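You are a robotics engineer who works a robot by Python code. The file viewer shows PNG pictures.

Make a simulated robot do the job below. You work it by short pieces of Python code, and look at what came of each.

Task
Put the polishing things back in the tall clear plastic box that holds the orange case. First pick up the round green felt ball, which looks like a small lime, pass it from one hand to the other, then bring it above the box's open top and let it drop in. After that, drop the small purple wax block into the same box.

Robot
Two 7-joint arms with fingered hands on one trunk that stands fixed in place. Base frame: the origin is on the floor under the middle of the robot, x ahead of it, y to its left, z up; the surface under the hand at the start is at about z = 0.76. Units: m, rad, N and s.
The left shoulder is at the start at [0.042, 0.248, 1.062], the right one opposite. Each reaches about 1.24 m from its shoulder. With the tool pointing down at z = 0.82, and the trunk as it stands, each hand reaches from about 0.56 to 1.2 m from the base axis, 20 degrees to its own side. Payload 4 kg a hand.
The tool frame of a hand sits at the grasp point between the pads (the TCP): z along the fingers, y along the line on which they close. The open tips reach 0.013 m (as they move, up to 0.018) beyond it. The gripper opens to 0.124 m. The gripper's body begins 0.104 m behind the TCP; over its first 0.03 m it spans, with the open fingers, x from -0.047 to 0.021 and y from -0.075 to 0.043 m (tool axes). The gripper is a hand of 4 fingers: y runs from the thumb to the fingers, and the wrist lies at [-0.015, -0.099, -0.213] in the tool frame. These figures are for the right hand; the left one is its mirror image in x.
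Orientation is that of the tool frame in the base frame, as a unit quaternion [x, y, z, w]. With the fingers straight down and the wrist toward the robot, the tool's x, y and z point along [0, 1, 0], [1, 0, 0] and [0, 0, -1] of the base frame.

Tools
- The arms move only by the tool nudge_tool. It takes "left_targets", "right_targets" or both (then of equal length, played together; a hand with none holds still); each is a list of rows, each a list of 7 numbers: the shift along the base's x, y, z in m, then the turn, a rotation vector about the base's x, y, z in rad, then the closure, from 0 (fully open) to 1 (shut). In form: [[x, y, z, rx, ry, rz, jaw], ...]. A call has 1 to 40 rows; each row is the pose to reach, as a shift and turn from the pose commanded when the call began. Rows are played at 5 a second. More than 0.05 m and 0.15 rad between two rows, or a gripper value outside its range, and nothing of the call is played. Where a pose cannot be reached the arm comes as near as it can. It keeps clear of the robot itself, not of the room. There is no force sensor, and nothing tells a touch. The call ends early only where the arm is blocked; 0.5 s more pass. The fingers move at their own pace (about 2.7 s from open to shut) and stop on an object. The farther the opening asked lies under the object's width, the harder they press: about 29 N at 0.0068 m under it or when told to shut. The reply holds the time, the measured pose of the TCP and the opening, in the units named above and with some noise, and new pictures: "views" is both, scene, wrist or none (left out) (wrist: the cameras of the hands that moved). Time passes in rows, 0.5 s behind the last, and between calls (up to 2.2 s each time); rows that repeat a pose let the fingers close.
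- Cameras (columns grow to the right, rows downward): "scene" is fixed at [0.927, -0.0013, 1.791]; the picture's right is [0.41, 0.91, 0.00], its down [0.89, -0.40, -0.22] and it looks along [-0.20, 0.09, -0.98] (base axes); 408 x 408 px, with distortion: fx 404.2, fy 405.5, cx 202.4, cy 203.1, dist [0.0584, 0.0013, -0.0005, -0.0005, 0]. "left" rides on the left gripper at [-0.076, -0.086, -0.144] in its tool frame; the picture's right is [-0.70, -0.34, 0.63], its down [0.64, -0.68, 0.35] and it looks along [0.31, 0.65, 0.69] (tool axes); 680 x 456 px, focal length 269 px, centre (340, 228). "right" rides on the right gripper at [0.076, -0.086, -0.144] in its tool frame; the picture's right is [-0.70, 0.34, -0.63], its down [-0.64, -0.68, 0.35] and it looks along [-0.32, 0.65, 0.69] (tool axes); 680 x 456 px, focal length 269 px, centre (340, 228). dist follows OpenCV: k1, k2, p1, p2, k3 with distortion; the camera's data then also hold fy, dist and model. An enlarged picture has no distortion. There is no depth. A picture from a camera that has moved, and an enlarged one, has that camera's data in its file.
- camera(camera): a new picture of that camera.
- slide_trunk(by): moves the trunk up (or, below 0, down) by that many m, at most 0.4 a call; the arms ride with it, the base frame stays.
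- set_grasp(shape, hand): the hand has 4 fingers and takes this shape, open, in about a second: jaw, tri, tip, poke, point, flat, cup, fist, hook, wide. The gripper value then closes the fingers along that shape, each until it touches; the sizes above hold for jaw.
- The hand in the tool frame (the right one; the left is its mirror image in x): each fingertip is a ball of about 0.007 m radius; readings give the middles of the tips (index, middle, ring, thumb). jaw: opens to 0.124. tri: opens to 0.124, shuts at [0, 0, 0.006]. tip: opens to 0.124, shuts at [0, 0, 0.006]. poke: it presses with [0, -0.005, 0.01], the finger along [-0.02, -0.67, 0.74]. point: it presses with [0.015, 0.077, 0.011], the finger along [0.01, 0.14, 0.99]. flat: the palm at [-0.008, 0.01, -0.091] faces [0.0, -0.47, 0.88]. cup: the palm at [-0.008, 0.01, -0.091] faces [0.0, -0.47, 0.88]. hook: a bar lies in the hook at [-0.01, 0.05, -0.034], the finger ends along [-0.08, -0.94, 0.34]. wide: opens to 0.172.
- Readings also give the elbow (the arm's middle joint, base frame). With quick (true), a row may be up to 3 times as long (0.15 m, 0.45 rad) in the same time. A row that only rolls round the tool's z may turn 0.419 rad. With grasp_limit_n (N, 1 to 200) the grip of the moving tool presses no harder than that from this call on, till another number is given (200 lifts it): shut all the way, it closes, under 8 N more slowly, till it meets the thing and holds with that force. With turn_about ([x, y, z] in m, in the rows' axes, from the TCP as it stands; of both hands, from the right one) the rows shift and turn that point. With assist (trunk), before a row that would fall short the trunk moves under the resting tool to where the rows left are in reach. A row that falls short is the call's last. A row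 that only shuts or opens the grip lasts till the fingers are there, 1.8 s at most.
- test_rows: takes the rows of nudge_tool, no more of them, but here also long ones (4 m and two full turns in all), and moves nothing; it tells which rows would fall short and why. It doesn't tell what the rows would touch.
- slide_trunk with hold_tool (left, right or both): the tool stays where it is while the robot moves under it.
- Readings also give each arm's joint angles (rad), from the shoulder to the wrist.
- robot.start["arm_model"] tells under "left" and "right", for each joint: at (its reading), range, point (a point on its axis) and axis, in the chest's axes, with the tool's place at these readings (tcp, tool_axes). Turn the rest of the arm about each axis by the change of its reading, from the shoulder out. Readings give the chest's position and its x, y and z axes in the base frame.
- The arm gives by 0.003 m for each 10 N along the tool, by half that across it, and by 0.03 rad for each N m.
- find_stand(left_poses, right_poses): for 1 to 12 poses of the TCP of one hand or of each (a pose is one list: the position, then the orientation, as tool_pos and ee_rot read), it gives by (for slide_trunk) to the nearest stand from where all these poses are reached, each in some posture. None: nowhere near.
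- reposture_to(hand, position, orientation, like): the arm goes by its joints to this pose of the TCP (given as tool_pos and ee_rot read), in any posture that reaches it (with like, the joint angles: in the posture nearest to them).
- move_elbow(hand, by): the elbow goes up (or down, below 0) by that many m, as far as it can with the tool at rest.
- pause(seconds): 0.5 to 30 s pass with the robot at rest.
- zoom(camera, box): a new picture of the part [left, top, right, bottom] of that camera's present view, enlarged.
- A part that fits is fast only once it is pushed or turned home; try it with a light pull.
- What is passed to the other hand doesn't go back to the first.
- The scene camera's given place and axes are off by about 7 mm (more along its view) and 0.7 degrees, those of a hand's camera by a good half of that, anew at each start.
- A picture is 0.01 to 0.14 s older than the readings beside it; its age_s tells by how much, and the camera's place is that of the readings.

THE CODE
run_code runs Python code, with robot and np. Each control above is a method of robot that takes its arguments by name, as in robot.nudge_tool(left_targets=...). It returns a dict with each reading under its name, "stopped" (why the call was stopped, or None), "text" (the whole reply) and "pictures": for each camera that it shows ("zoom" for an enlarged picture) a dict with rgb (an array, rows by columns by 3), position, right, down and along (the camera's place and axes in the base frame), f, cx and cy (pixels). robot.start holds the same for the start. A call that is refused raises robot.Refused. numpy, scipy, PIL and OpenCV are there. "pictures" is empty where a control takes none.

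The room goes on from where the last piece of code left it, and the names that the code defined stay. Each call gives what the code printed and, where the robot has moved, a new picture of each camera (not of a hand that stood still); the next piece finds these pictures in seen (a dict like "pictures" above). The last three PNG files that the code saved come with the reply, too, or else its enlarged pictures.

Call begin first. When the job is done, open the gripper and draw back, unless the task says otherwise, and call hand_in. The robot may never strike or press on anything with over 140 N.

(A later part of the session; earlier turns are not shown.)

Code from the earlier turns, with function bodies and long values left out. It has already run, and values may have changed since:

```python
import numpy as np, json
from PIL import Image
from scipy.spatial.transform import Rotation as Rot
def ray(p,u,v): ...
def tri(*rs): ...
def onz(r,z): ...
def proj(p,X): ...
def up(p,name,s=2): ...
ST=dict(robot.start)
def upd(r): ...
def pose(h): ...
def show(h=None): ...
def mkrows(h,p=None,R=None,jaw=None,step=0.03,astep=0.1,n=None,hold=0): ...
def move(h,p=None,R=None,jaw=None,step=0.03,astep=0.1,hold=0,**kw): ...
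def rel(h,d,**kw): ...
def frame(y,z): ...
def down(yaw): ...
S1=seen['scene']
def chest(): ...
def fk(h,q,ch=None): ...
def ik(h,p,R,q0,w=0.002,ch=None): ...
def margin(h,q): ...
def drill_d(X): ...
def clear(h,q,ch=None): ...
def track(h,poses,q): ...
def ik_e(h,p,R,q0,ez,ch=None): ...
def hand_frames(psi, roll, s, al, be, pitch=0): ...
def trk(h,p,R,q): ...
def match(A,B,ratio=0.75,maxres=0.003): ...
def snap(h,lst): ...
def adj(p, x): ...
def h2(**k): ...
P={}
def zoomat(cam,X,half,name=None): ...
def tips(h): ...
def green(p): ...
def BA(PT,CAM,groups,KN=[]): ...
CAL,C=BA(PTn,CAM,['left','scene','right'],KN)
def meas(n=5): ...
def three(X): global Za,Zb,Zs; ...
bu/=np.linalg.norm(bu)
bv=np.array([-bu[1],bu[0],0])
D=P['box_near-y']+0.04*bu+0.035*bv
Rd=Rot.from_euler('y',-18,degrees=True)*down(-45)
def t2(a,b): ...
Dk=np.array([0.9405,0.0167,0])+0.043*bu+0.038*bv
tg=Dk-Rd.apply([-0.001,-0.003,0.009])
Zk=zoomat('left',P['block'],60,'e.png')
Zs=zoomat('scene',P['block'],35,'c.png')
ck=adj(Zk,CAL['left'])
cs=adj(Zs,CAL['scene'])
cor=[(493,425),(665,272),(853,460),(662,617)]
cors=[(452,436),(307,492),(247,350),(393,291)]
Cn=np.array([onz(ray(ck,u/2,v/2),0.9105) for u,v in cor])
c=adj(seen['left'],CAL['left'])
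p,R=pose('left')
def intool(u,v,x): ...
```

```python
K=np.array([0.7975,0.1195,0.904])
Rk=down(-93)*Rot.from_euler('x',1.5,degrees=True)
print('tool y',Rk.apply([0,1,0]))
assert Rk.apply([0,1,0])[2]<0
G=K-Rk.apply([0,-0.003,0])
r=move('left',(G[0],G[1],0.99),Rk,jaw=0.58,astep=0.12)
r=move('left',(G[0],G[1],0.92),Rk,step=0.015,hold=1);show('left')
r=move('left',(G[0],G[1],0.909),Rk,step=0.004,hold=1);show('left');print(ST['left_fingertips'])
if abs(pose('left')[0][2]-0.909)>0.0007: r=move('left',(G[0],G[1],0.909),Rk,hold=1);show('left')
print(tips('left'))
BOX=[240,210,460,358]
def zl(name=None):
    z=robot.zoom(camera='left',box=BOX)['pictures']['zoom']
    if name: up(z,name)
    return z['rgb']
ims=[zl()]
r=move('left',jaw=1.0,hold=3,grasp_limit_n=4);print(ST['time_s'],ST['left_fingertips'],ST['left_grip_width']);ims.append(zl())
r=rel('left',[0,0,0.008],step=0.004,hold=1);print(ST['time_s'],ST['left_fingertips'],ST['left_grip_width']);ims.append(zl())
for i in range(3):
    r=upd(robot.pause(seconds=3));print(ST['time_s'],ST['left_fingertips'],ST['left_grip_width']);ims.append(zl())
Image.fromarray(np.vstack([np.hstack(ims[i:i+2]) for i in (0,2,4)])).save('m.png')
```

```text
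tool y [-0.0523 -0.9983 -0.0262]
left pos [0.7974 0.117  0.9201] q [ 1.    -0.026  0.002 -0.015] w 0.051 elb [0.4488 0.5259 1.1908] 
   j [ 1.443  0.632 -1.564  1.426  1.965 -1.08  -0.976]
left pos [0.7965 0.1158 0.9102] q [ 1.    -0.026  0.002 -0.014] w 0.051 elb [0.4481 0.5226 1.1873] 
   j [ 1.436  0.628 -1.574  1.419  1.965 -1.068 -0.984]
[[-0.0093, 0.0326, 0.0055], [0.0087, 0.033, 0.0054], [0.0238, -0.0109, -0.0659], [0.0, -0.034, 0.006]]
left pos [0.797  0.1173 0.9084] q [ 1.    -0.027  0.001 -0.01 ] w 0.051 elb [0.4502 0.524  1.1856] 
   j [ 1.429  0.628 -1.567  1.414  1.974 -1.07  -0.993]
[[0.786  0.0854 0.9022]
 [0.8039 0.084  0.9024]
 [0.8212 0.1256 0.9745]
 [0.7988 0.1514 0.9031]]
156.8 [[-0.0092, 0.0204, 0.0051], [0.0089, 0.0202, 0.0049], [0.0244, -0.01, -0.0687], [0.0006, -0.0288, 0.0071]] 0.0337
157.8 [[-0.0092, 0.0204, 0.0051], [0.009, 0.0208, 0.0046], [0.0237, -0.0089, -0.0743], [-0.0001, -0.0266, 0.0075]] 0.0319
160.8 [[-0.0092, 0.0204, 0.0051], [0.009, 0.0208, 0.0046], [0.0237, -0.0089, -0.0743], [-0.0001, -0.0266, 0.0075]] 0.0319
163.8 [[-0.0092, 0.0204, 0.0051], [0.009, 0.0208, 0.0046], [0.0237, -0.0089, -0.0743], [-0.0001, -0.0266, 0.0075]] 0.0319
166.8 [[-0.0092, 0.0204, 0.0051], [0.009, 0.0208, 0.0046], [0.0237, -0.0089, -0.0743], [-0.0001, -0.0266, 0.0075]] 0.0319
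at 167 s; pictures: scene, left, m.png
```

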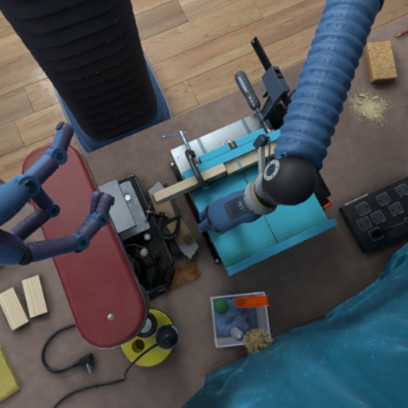

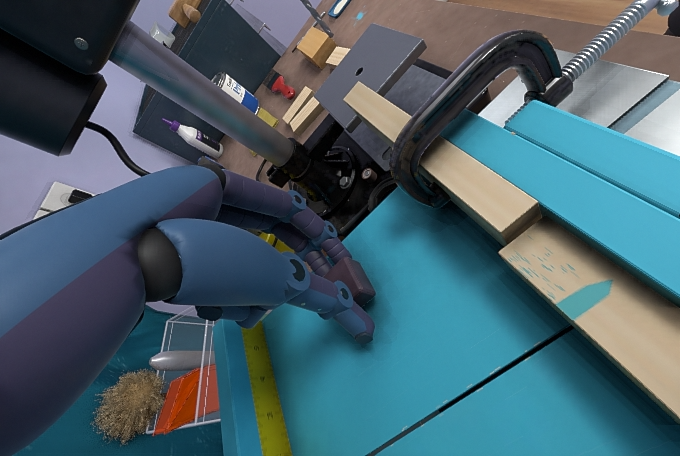

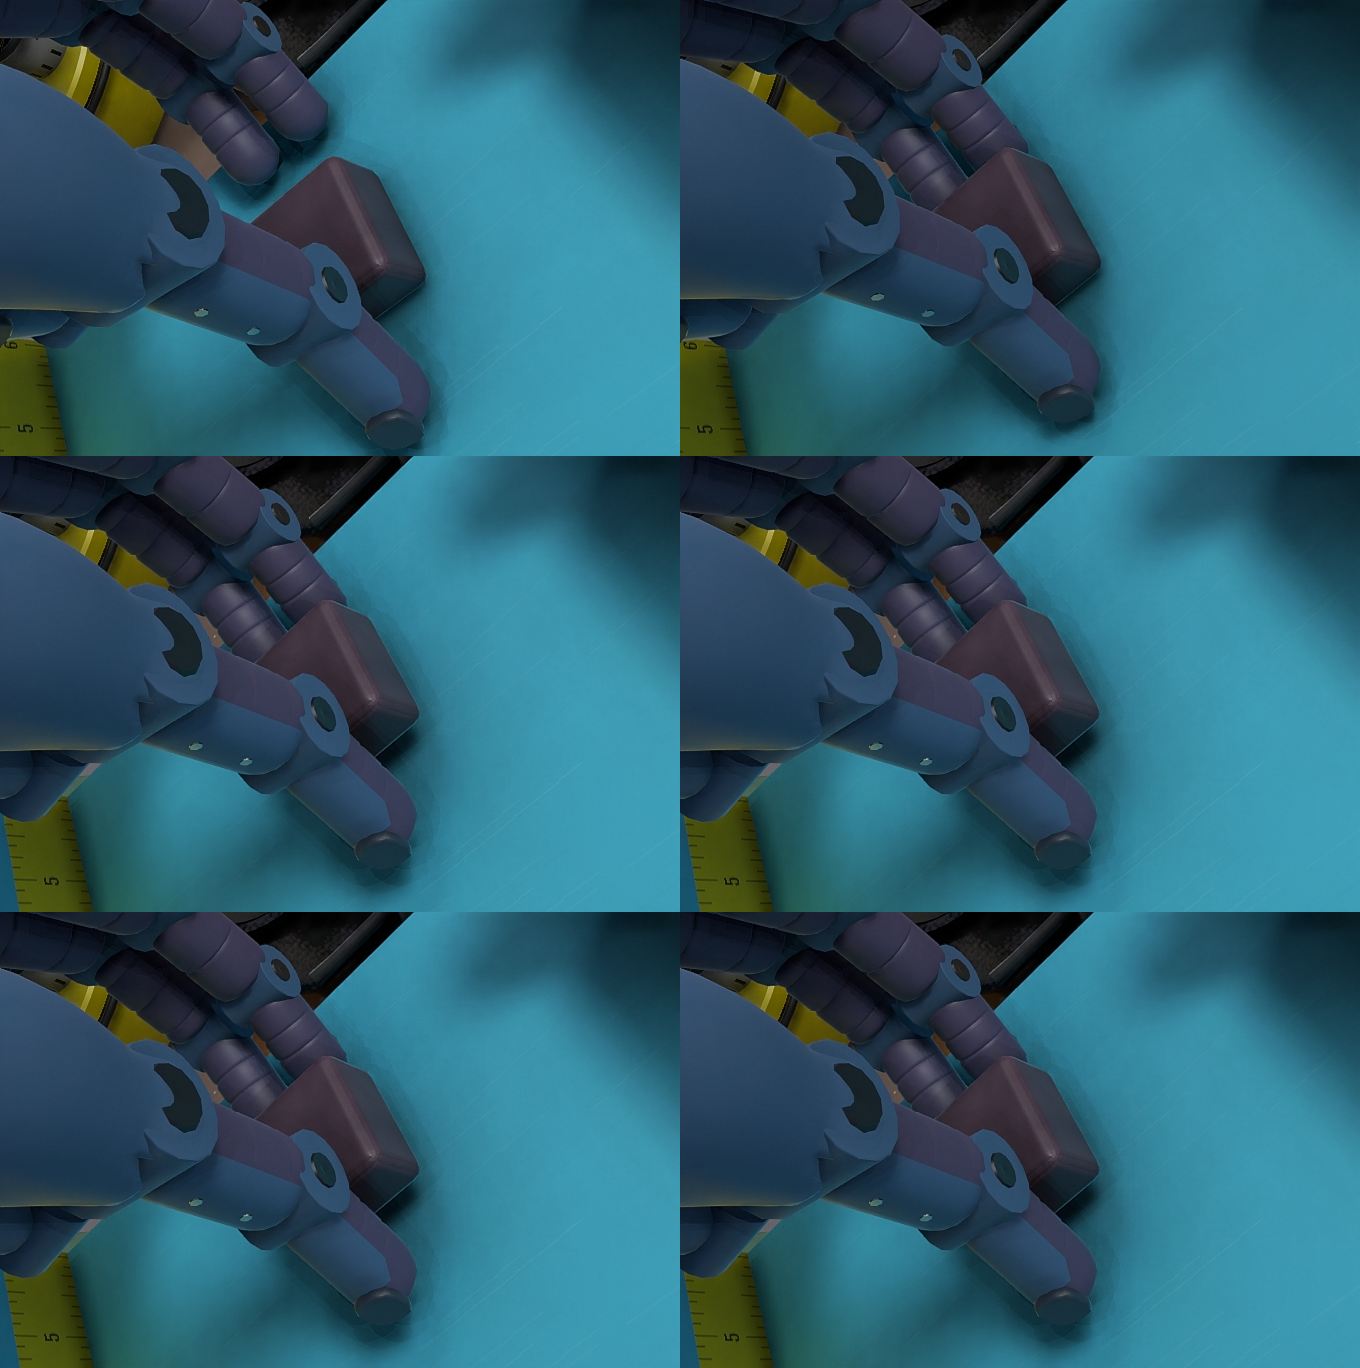

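```python
ims=[]
for d in ([0,0,0.02],[0,0,-0.02],[0.02,0,0.01],[-0.02,0,-0.01],[0,0,0.03],[0,0,-0.03]):
    r=rel('left',d,step=0.01,hold=2);print(ST['time_s'],ST['left_fingertips'],ST['left_grip_width']);ims.append(zl())
    if ST['left_grip_width']<0.02: break
while len(ims)<6: ims.append(ims[-1])
Image.fromarray(np.vstack([np.hstack(ims[i:i+2]) for i in (0,2,4)])).save('m.png');show('left')
```

```text
168.0 [[-0.0092, 0.0204, 0.0051], [0.009, 0.0208, 0.0046], [0.0237, -0.0089, -0.0743], [-0.0001, -0.0266, 0.0075]] 0.0319
169.0 [[-0.0092, 0.0204, 0.0051], [0.009, 0.0208, 0.0046], [0.0237, -0.0089, -0.0743], [-0.0001, -0.0266, 0.0075]] 0.0319
170.1 [[-0.0092, 0.0204, 0.0051], [0.009, 0.0208, 0.0046], [0.0237, -0.0089, -0.0743], [-0.0001, -0.0266, 0.0075]] 0.0319
171.2 [[-0.0092, 0.0204, 0.0051], [0.009, 0.0208, 0.0046], [0.0237, -0.0089, -0.0743], [-0.0001, -0.0266, 0.0075]] 0.0319
172.5 [[-0.0092, 0.0204, 0.0051], [0.009, 0.0208, 0.0046], [0.0237, -0.0089, -0.0743], [-0.0001, -0.0266, 0.0075]] 0.0319
173.8 [[-0.0092, 0.0204, 0.0051], [0.009, 0.0208, 0.0046], [0.0237, -0.0089, -0.0743], [-0.0001, -0.0266, 0.0075]] 0.0319
left pos [0.798  0.1163 0.9162] q [ 1.    -0.027  0.    -0.01 ] w 0.0319 elb [0.449  0.5223 1.1881] 
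   j [ 1.435  0.63  -1.562  1.417  1.972 -1.077 -0.986]
at 174 s; pictures: scene, m.png
```

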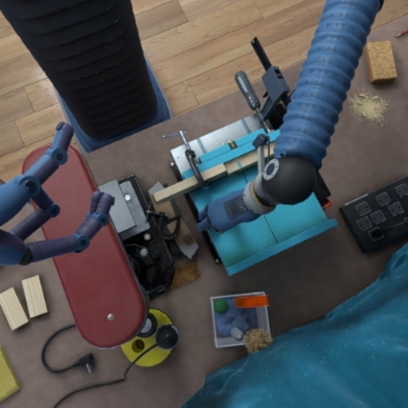

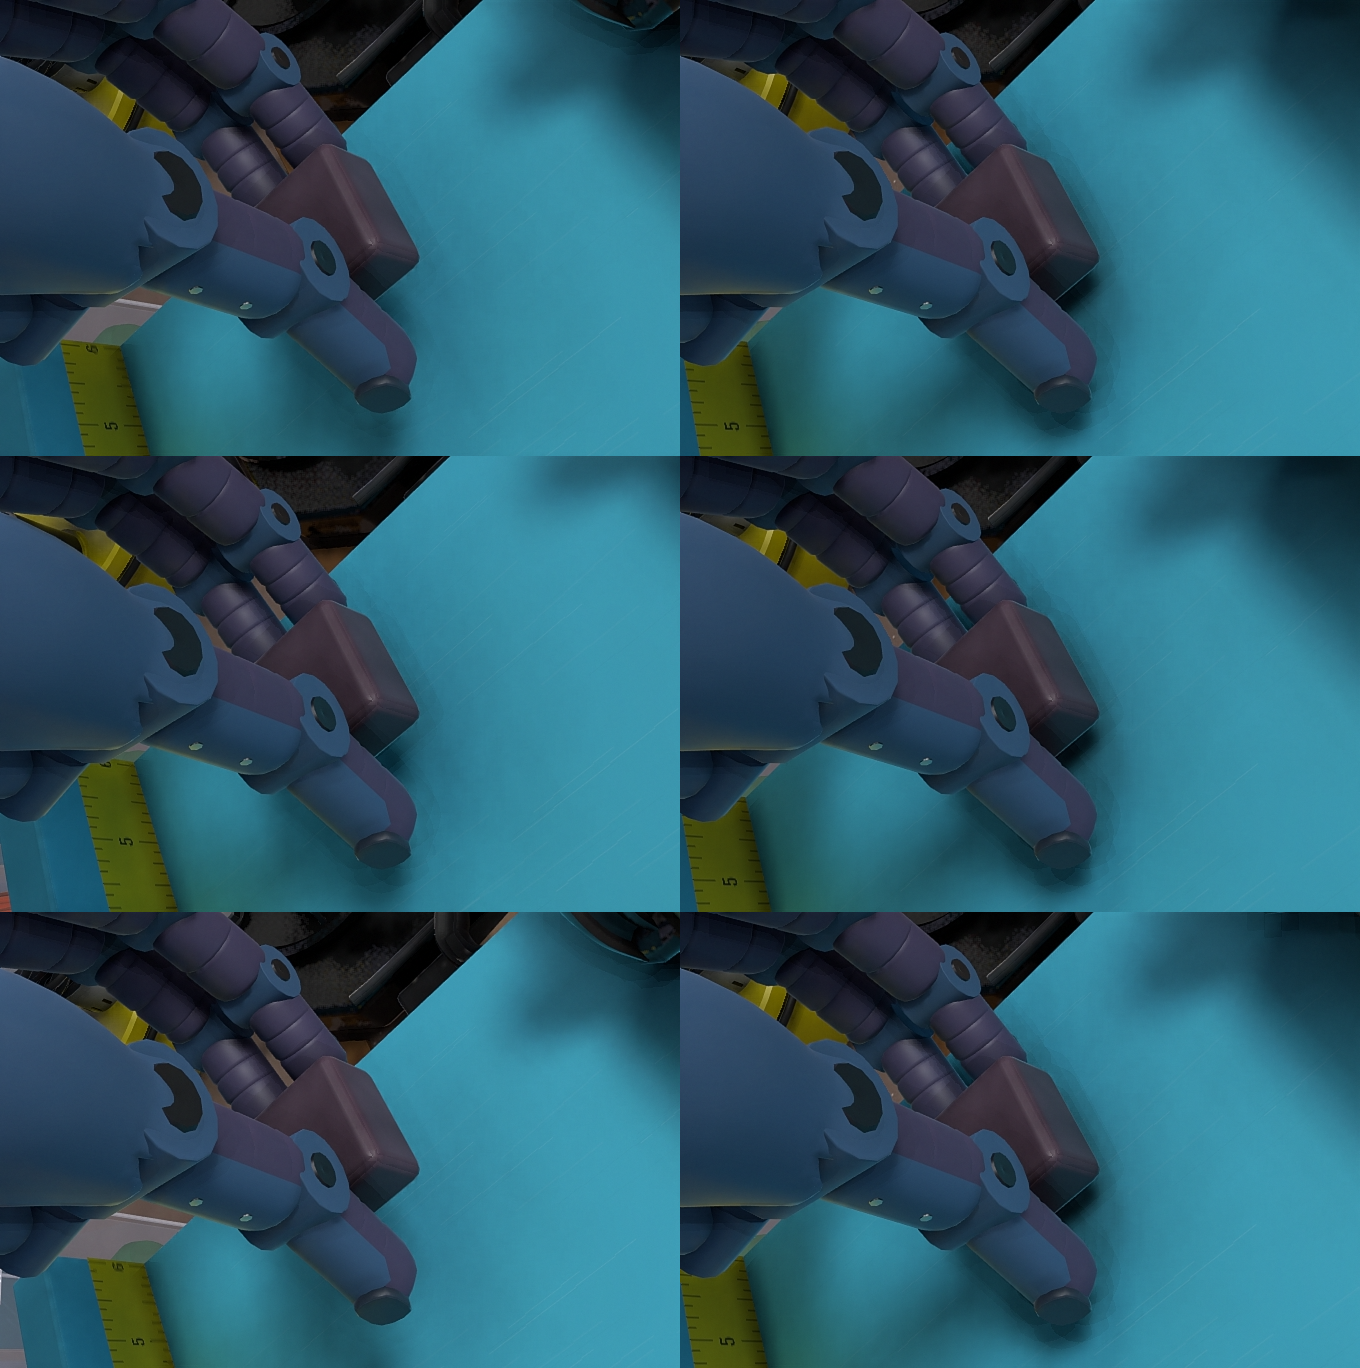

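```python
tg=Dk-Rd.apply([0,-0.003,0.005])
for p,R in [((0.82,0.13,0.97),None),((0.85,0.12,0.99),Rd),((0.92,0.07,1.0),Rd),((tg[0],tg[1],0.99),Rd),((tg[0],tg[1],0.96),Rd)]:
    r=move('left',p,R,step=0.012,astep=0.07,hold=1);print(pose('left')[0],ST['left_grip_width'])
    if ST['left_grip_width']<0.027: break
show('left');print(tips('left'))
Zb=zoomat('left',[D[0],D[1],0.94],110,'b.png');Za=zoomat('right',[D[0],D[1],0.94],50,'a.png')
```

```text
[0.8186 0.1317 0.9696] 0.0319
[0.8525 0.1177 0.9909] 0.0319
[0.9182 0.0697 1.    ] 0.0319
[0.9925 0.0385 0.9891] 0.0319
[0.9959 0.0374 0.9591] 0.0319
left pos [0.9959 0.0374 0.9591] q [0.914 0.375 0.144 0.061] w 0.0319 elb [0.5025 0.4255 1.2261] 
   j [ 1.532  0.414 -1.698  1.185  1.297 -0.546  0.079]
[[1.0049 0.0164 0.9567]
 [1.0173 0.0289 0.9612]
 [0.9831 0.0606 1.033 ]
 [0.9804 0.0562 0.9461]]
at 184 s; pictures: scene, left, b.png, a.png
```

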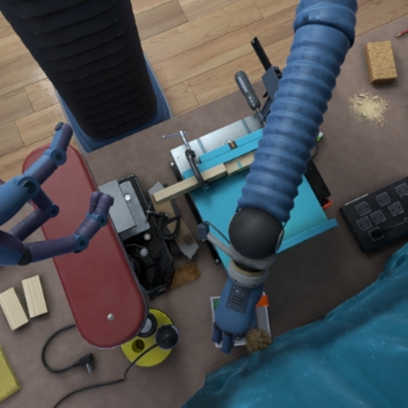

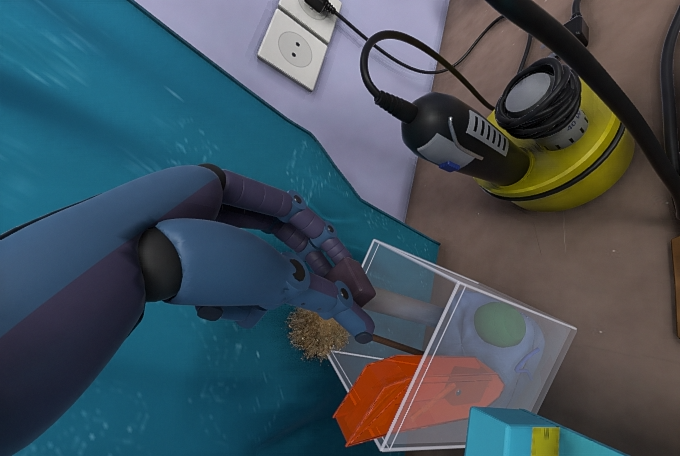

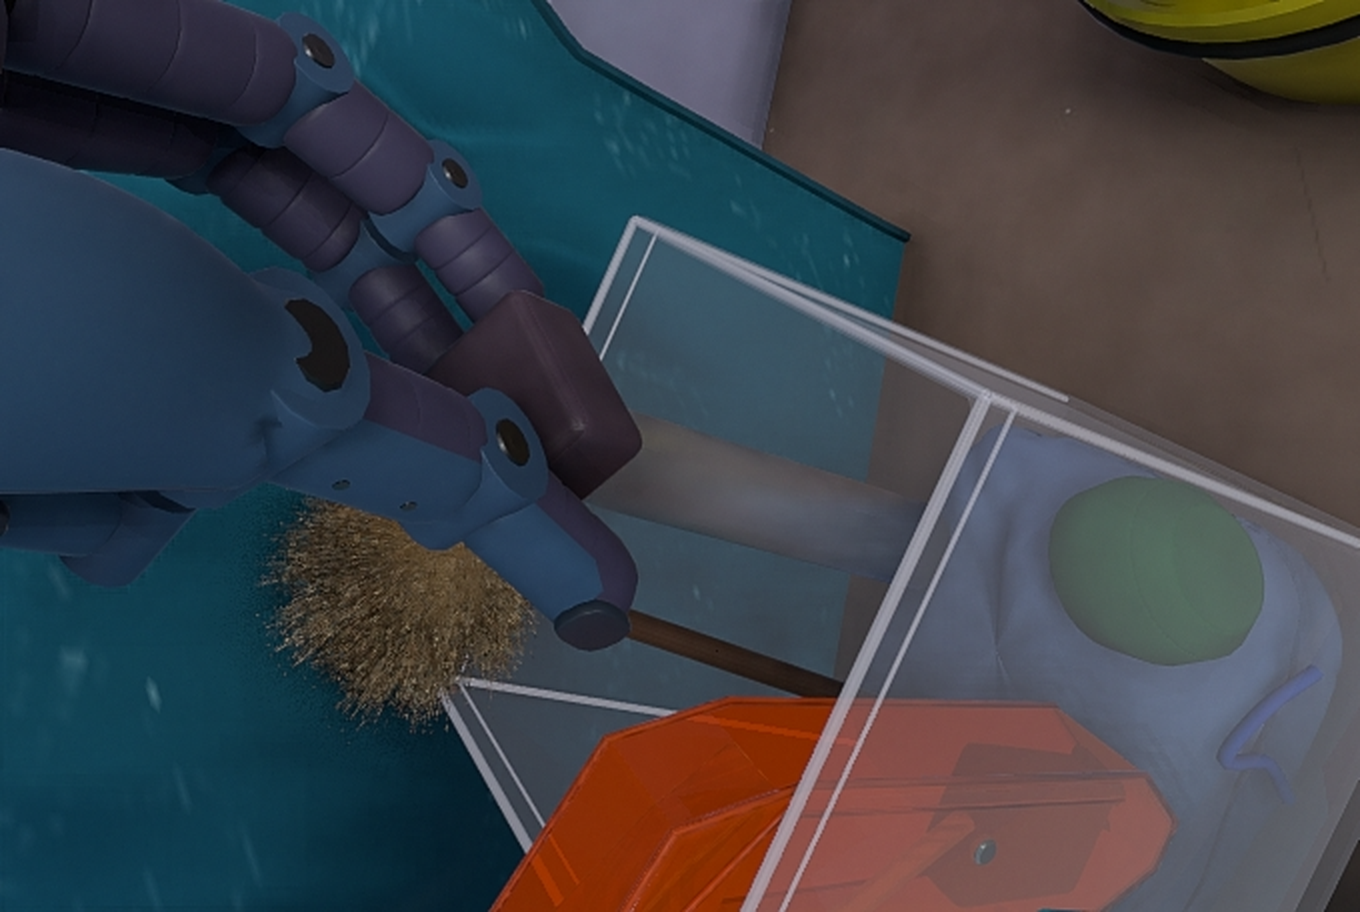

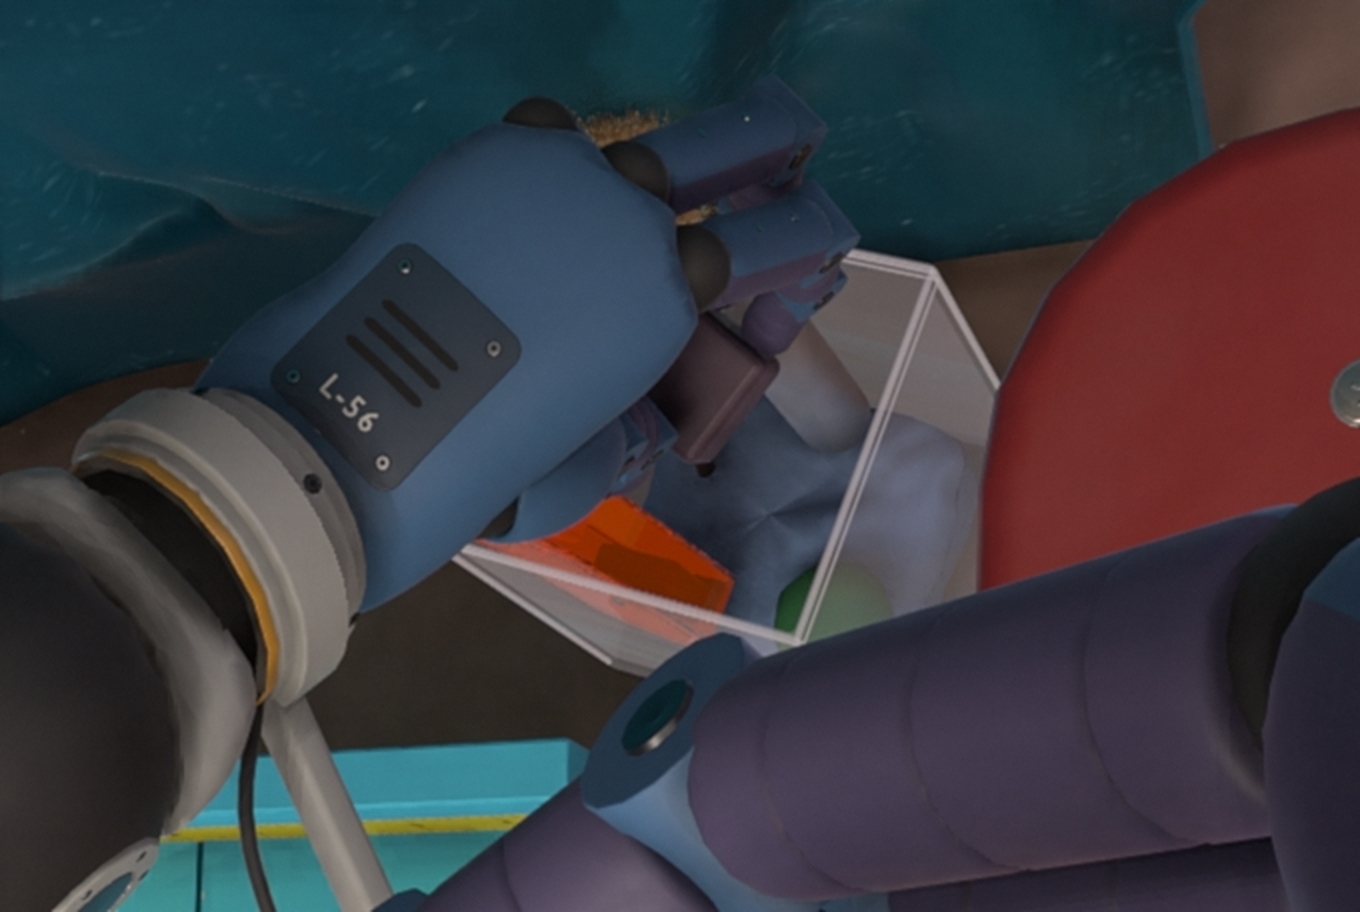

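```python
r=rel('left',[-0.006,-0.001,0],hold=2);print(pose('left')[0],ST['left_grip_width'])
r=move('left',jaw=0.55,hold=4);print(ST['left_grip_width'])
r=upd(robot.pause(seconds=1))
Zb=zoomat('left',[D[0],D[1],0.88],110,'b.png')
r=rel('left',[-0.02,0.005,0.07],step=0.02)
r=move('left',(0.75,0.33,1.15),down(-30),jaw=0.0,astep=0.08,hold=1);show('left')
r=upd(robot.pause(seconds=2))
Zbox2=robot.zoom(camera='scene',box=[200,280,280,360])['pictures']['zoom'];up(Zbox2,'d.png')
```

```text
[0.9902 0.0359 0.9622] 0.0319
0.0561
left pos [0.749  0.3286 1.1501] q [ 0.866  0.501 -0.001 -0.003] w 0.1241 elb [0.289  0.6836 1.3187] 
   j [ 1.827  1.065 -1.66   1.806  1.559 -1.038  0.255]
at 196 s; pictures: scene, left, b.png, d.png
```

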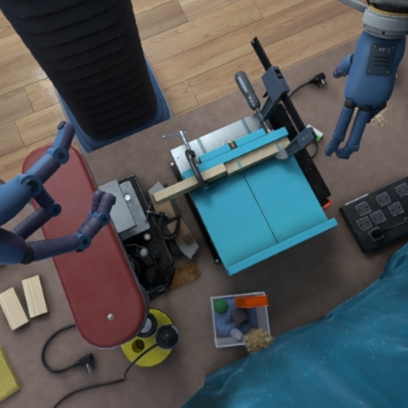

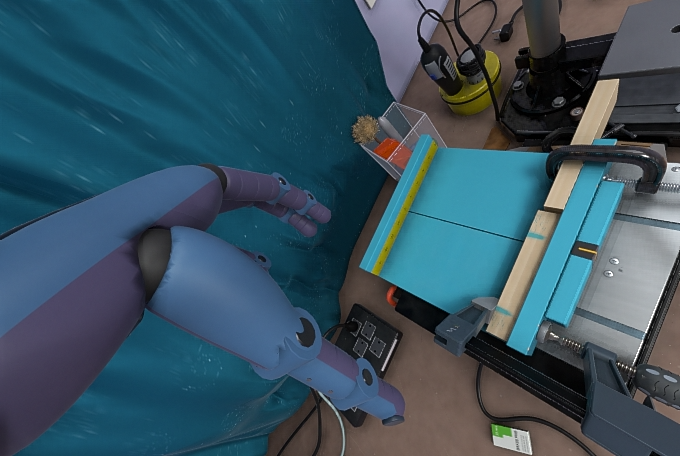

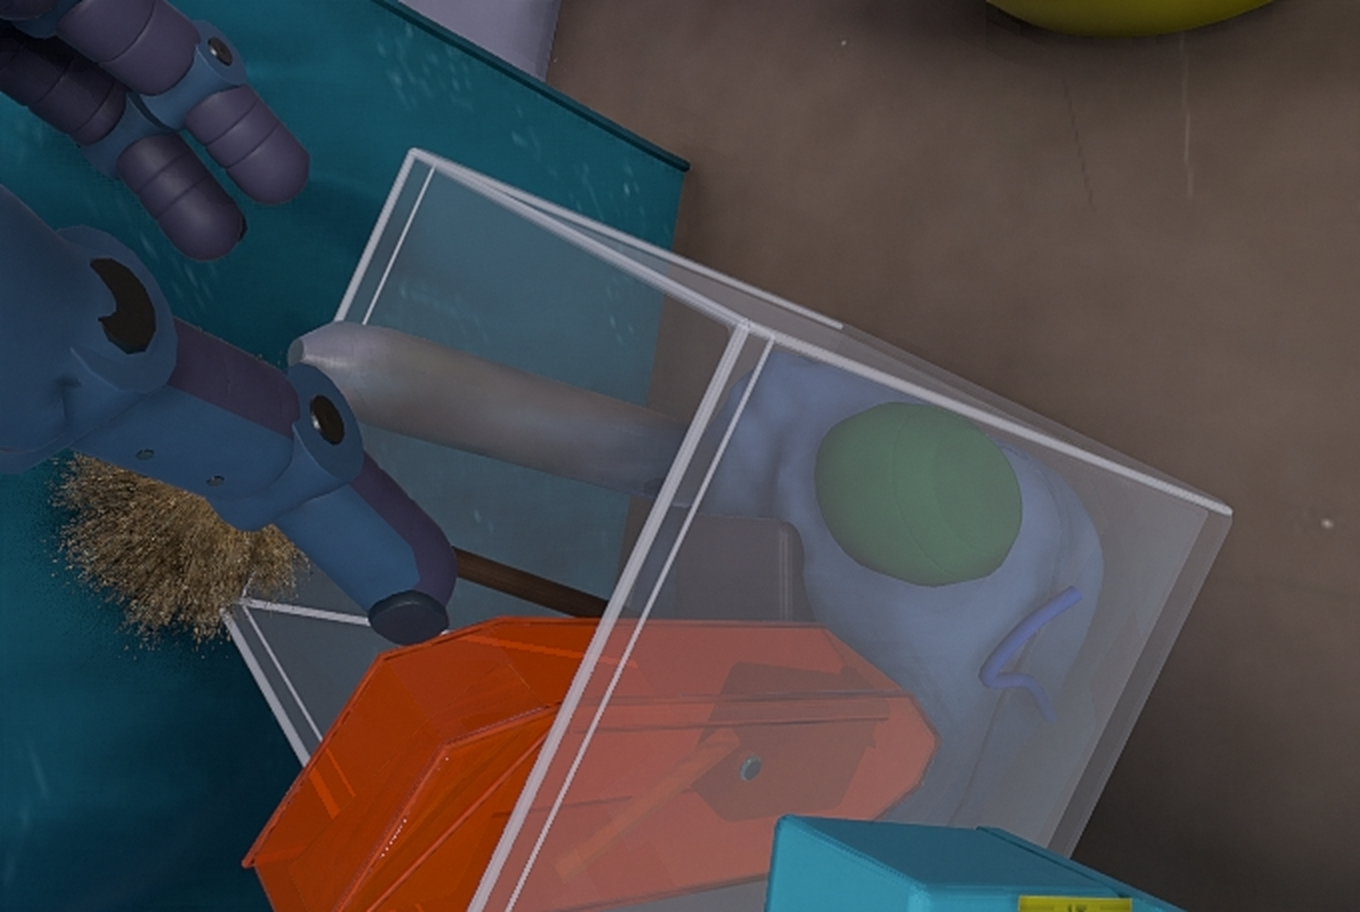

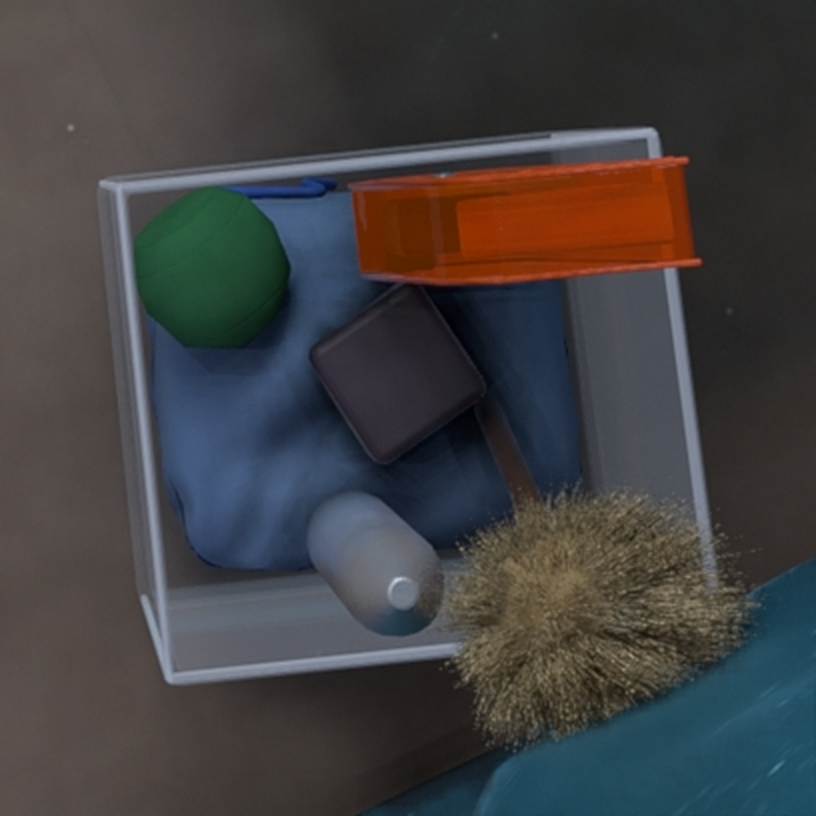

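```python
r=move('right',jaw=0.0,hold=3)
r=upd(robot.pause(seconds=2));show()
Sf=robot.camera(camera='scene')['pictures']['scene']
Image.fromarray(np.hstack([S1['rgb'],Sf['rgb']])).resize((1632,816),Image.LANCZOS).save('f.png')
```

```text
left pos [0.749  0.3288 1.1502] q [ 0.865  0.501 -0.002 -0.003] w 0.1241 elb [0.289  0.6836 1.3187] 
   j [ 1.827  1.065 -1.66   1.805  1.559 -1.038  0.255]
right pos [ 0.7584 -0.0585  1.3717] q [ 0.701  0.431  0.092 -0.56 ] w 0.1152 elb [ 0.3908 -0.5637  1.4237] 
   j [ 2.009  0.721 -1.702  1.51  -0.819  1.084 -1.7  ]
at 204 s; pictures: scene, right, f.png
```

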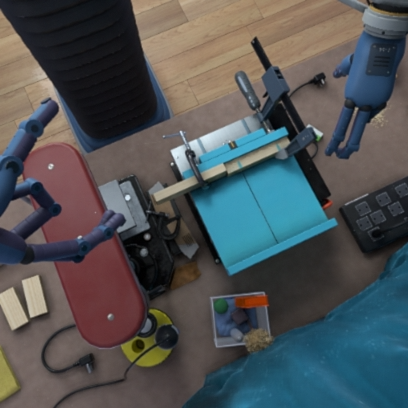

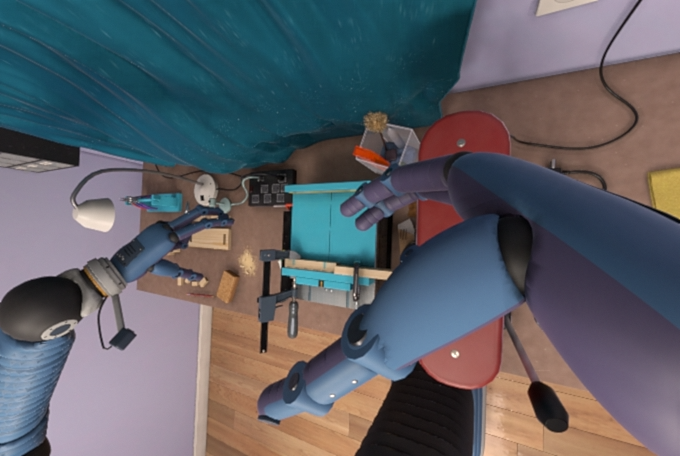

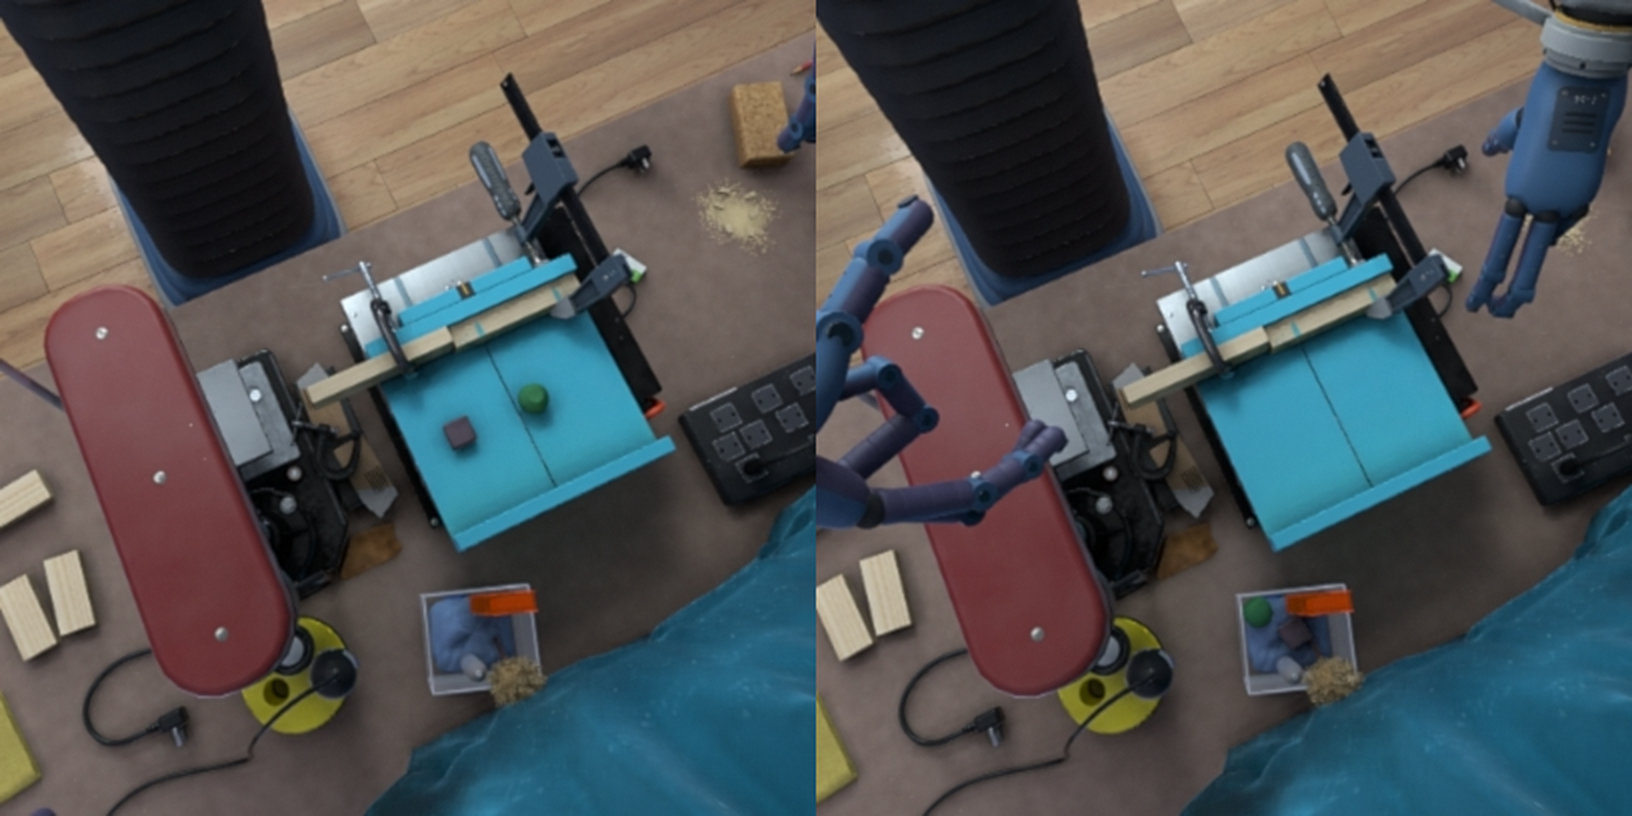

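Request:
hand_in()

```text
Handed in.
```

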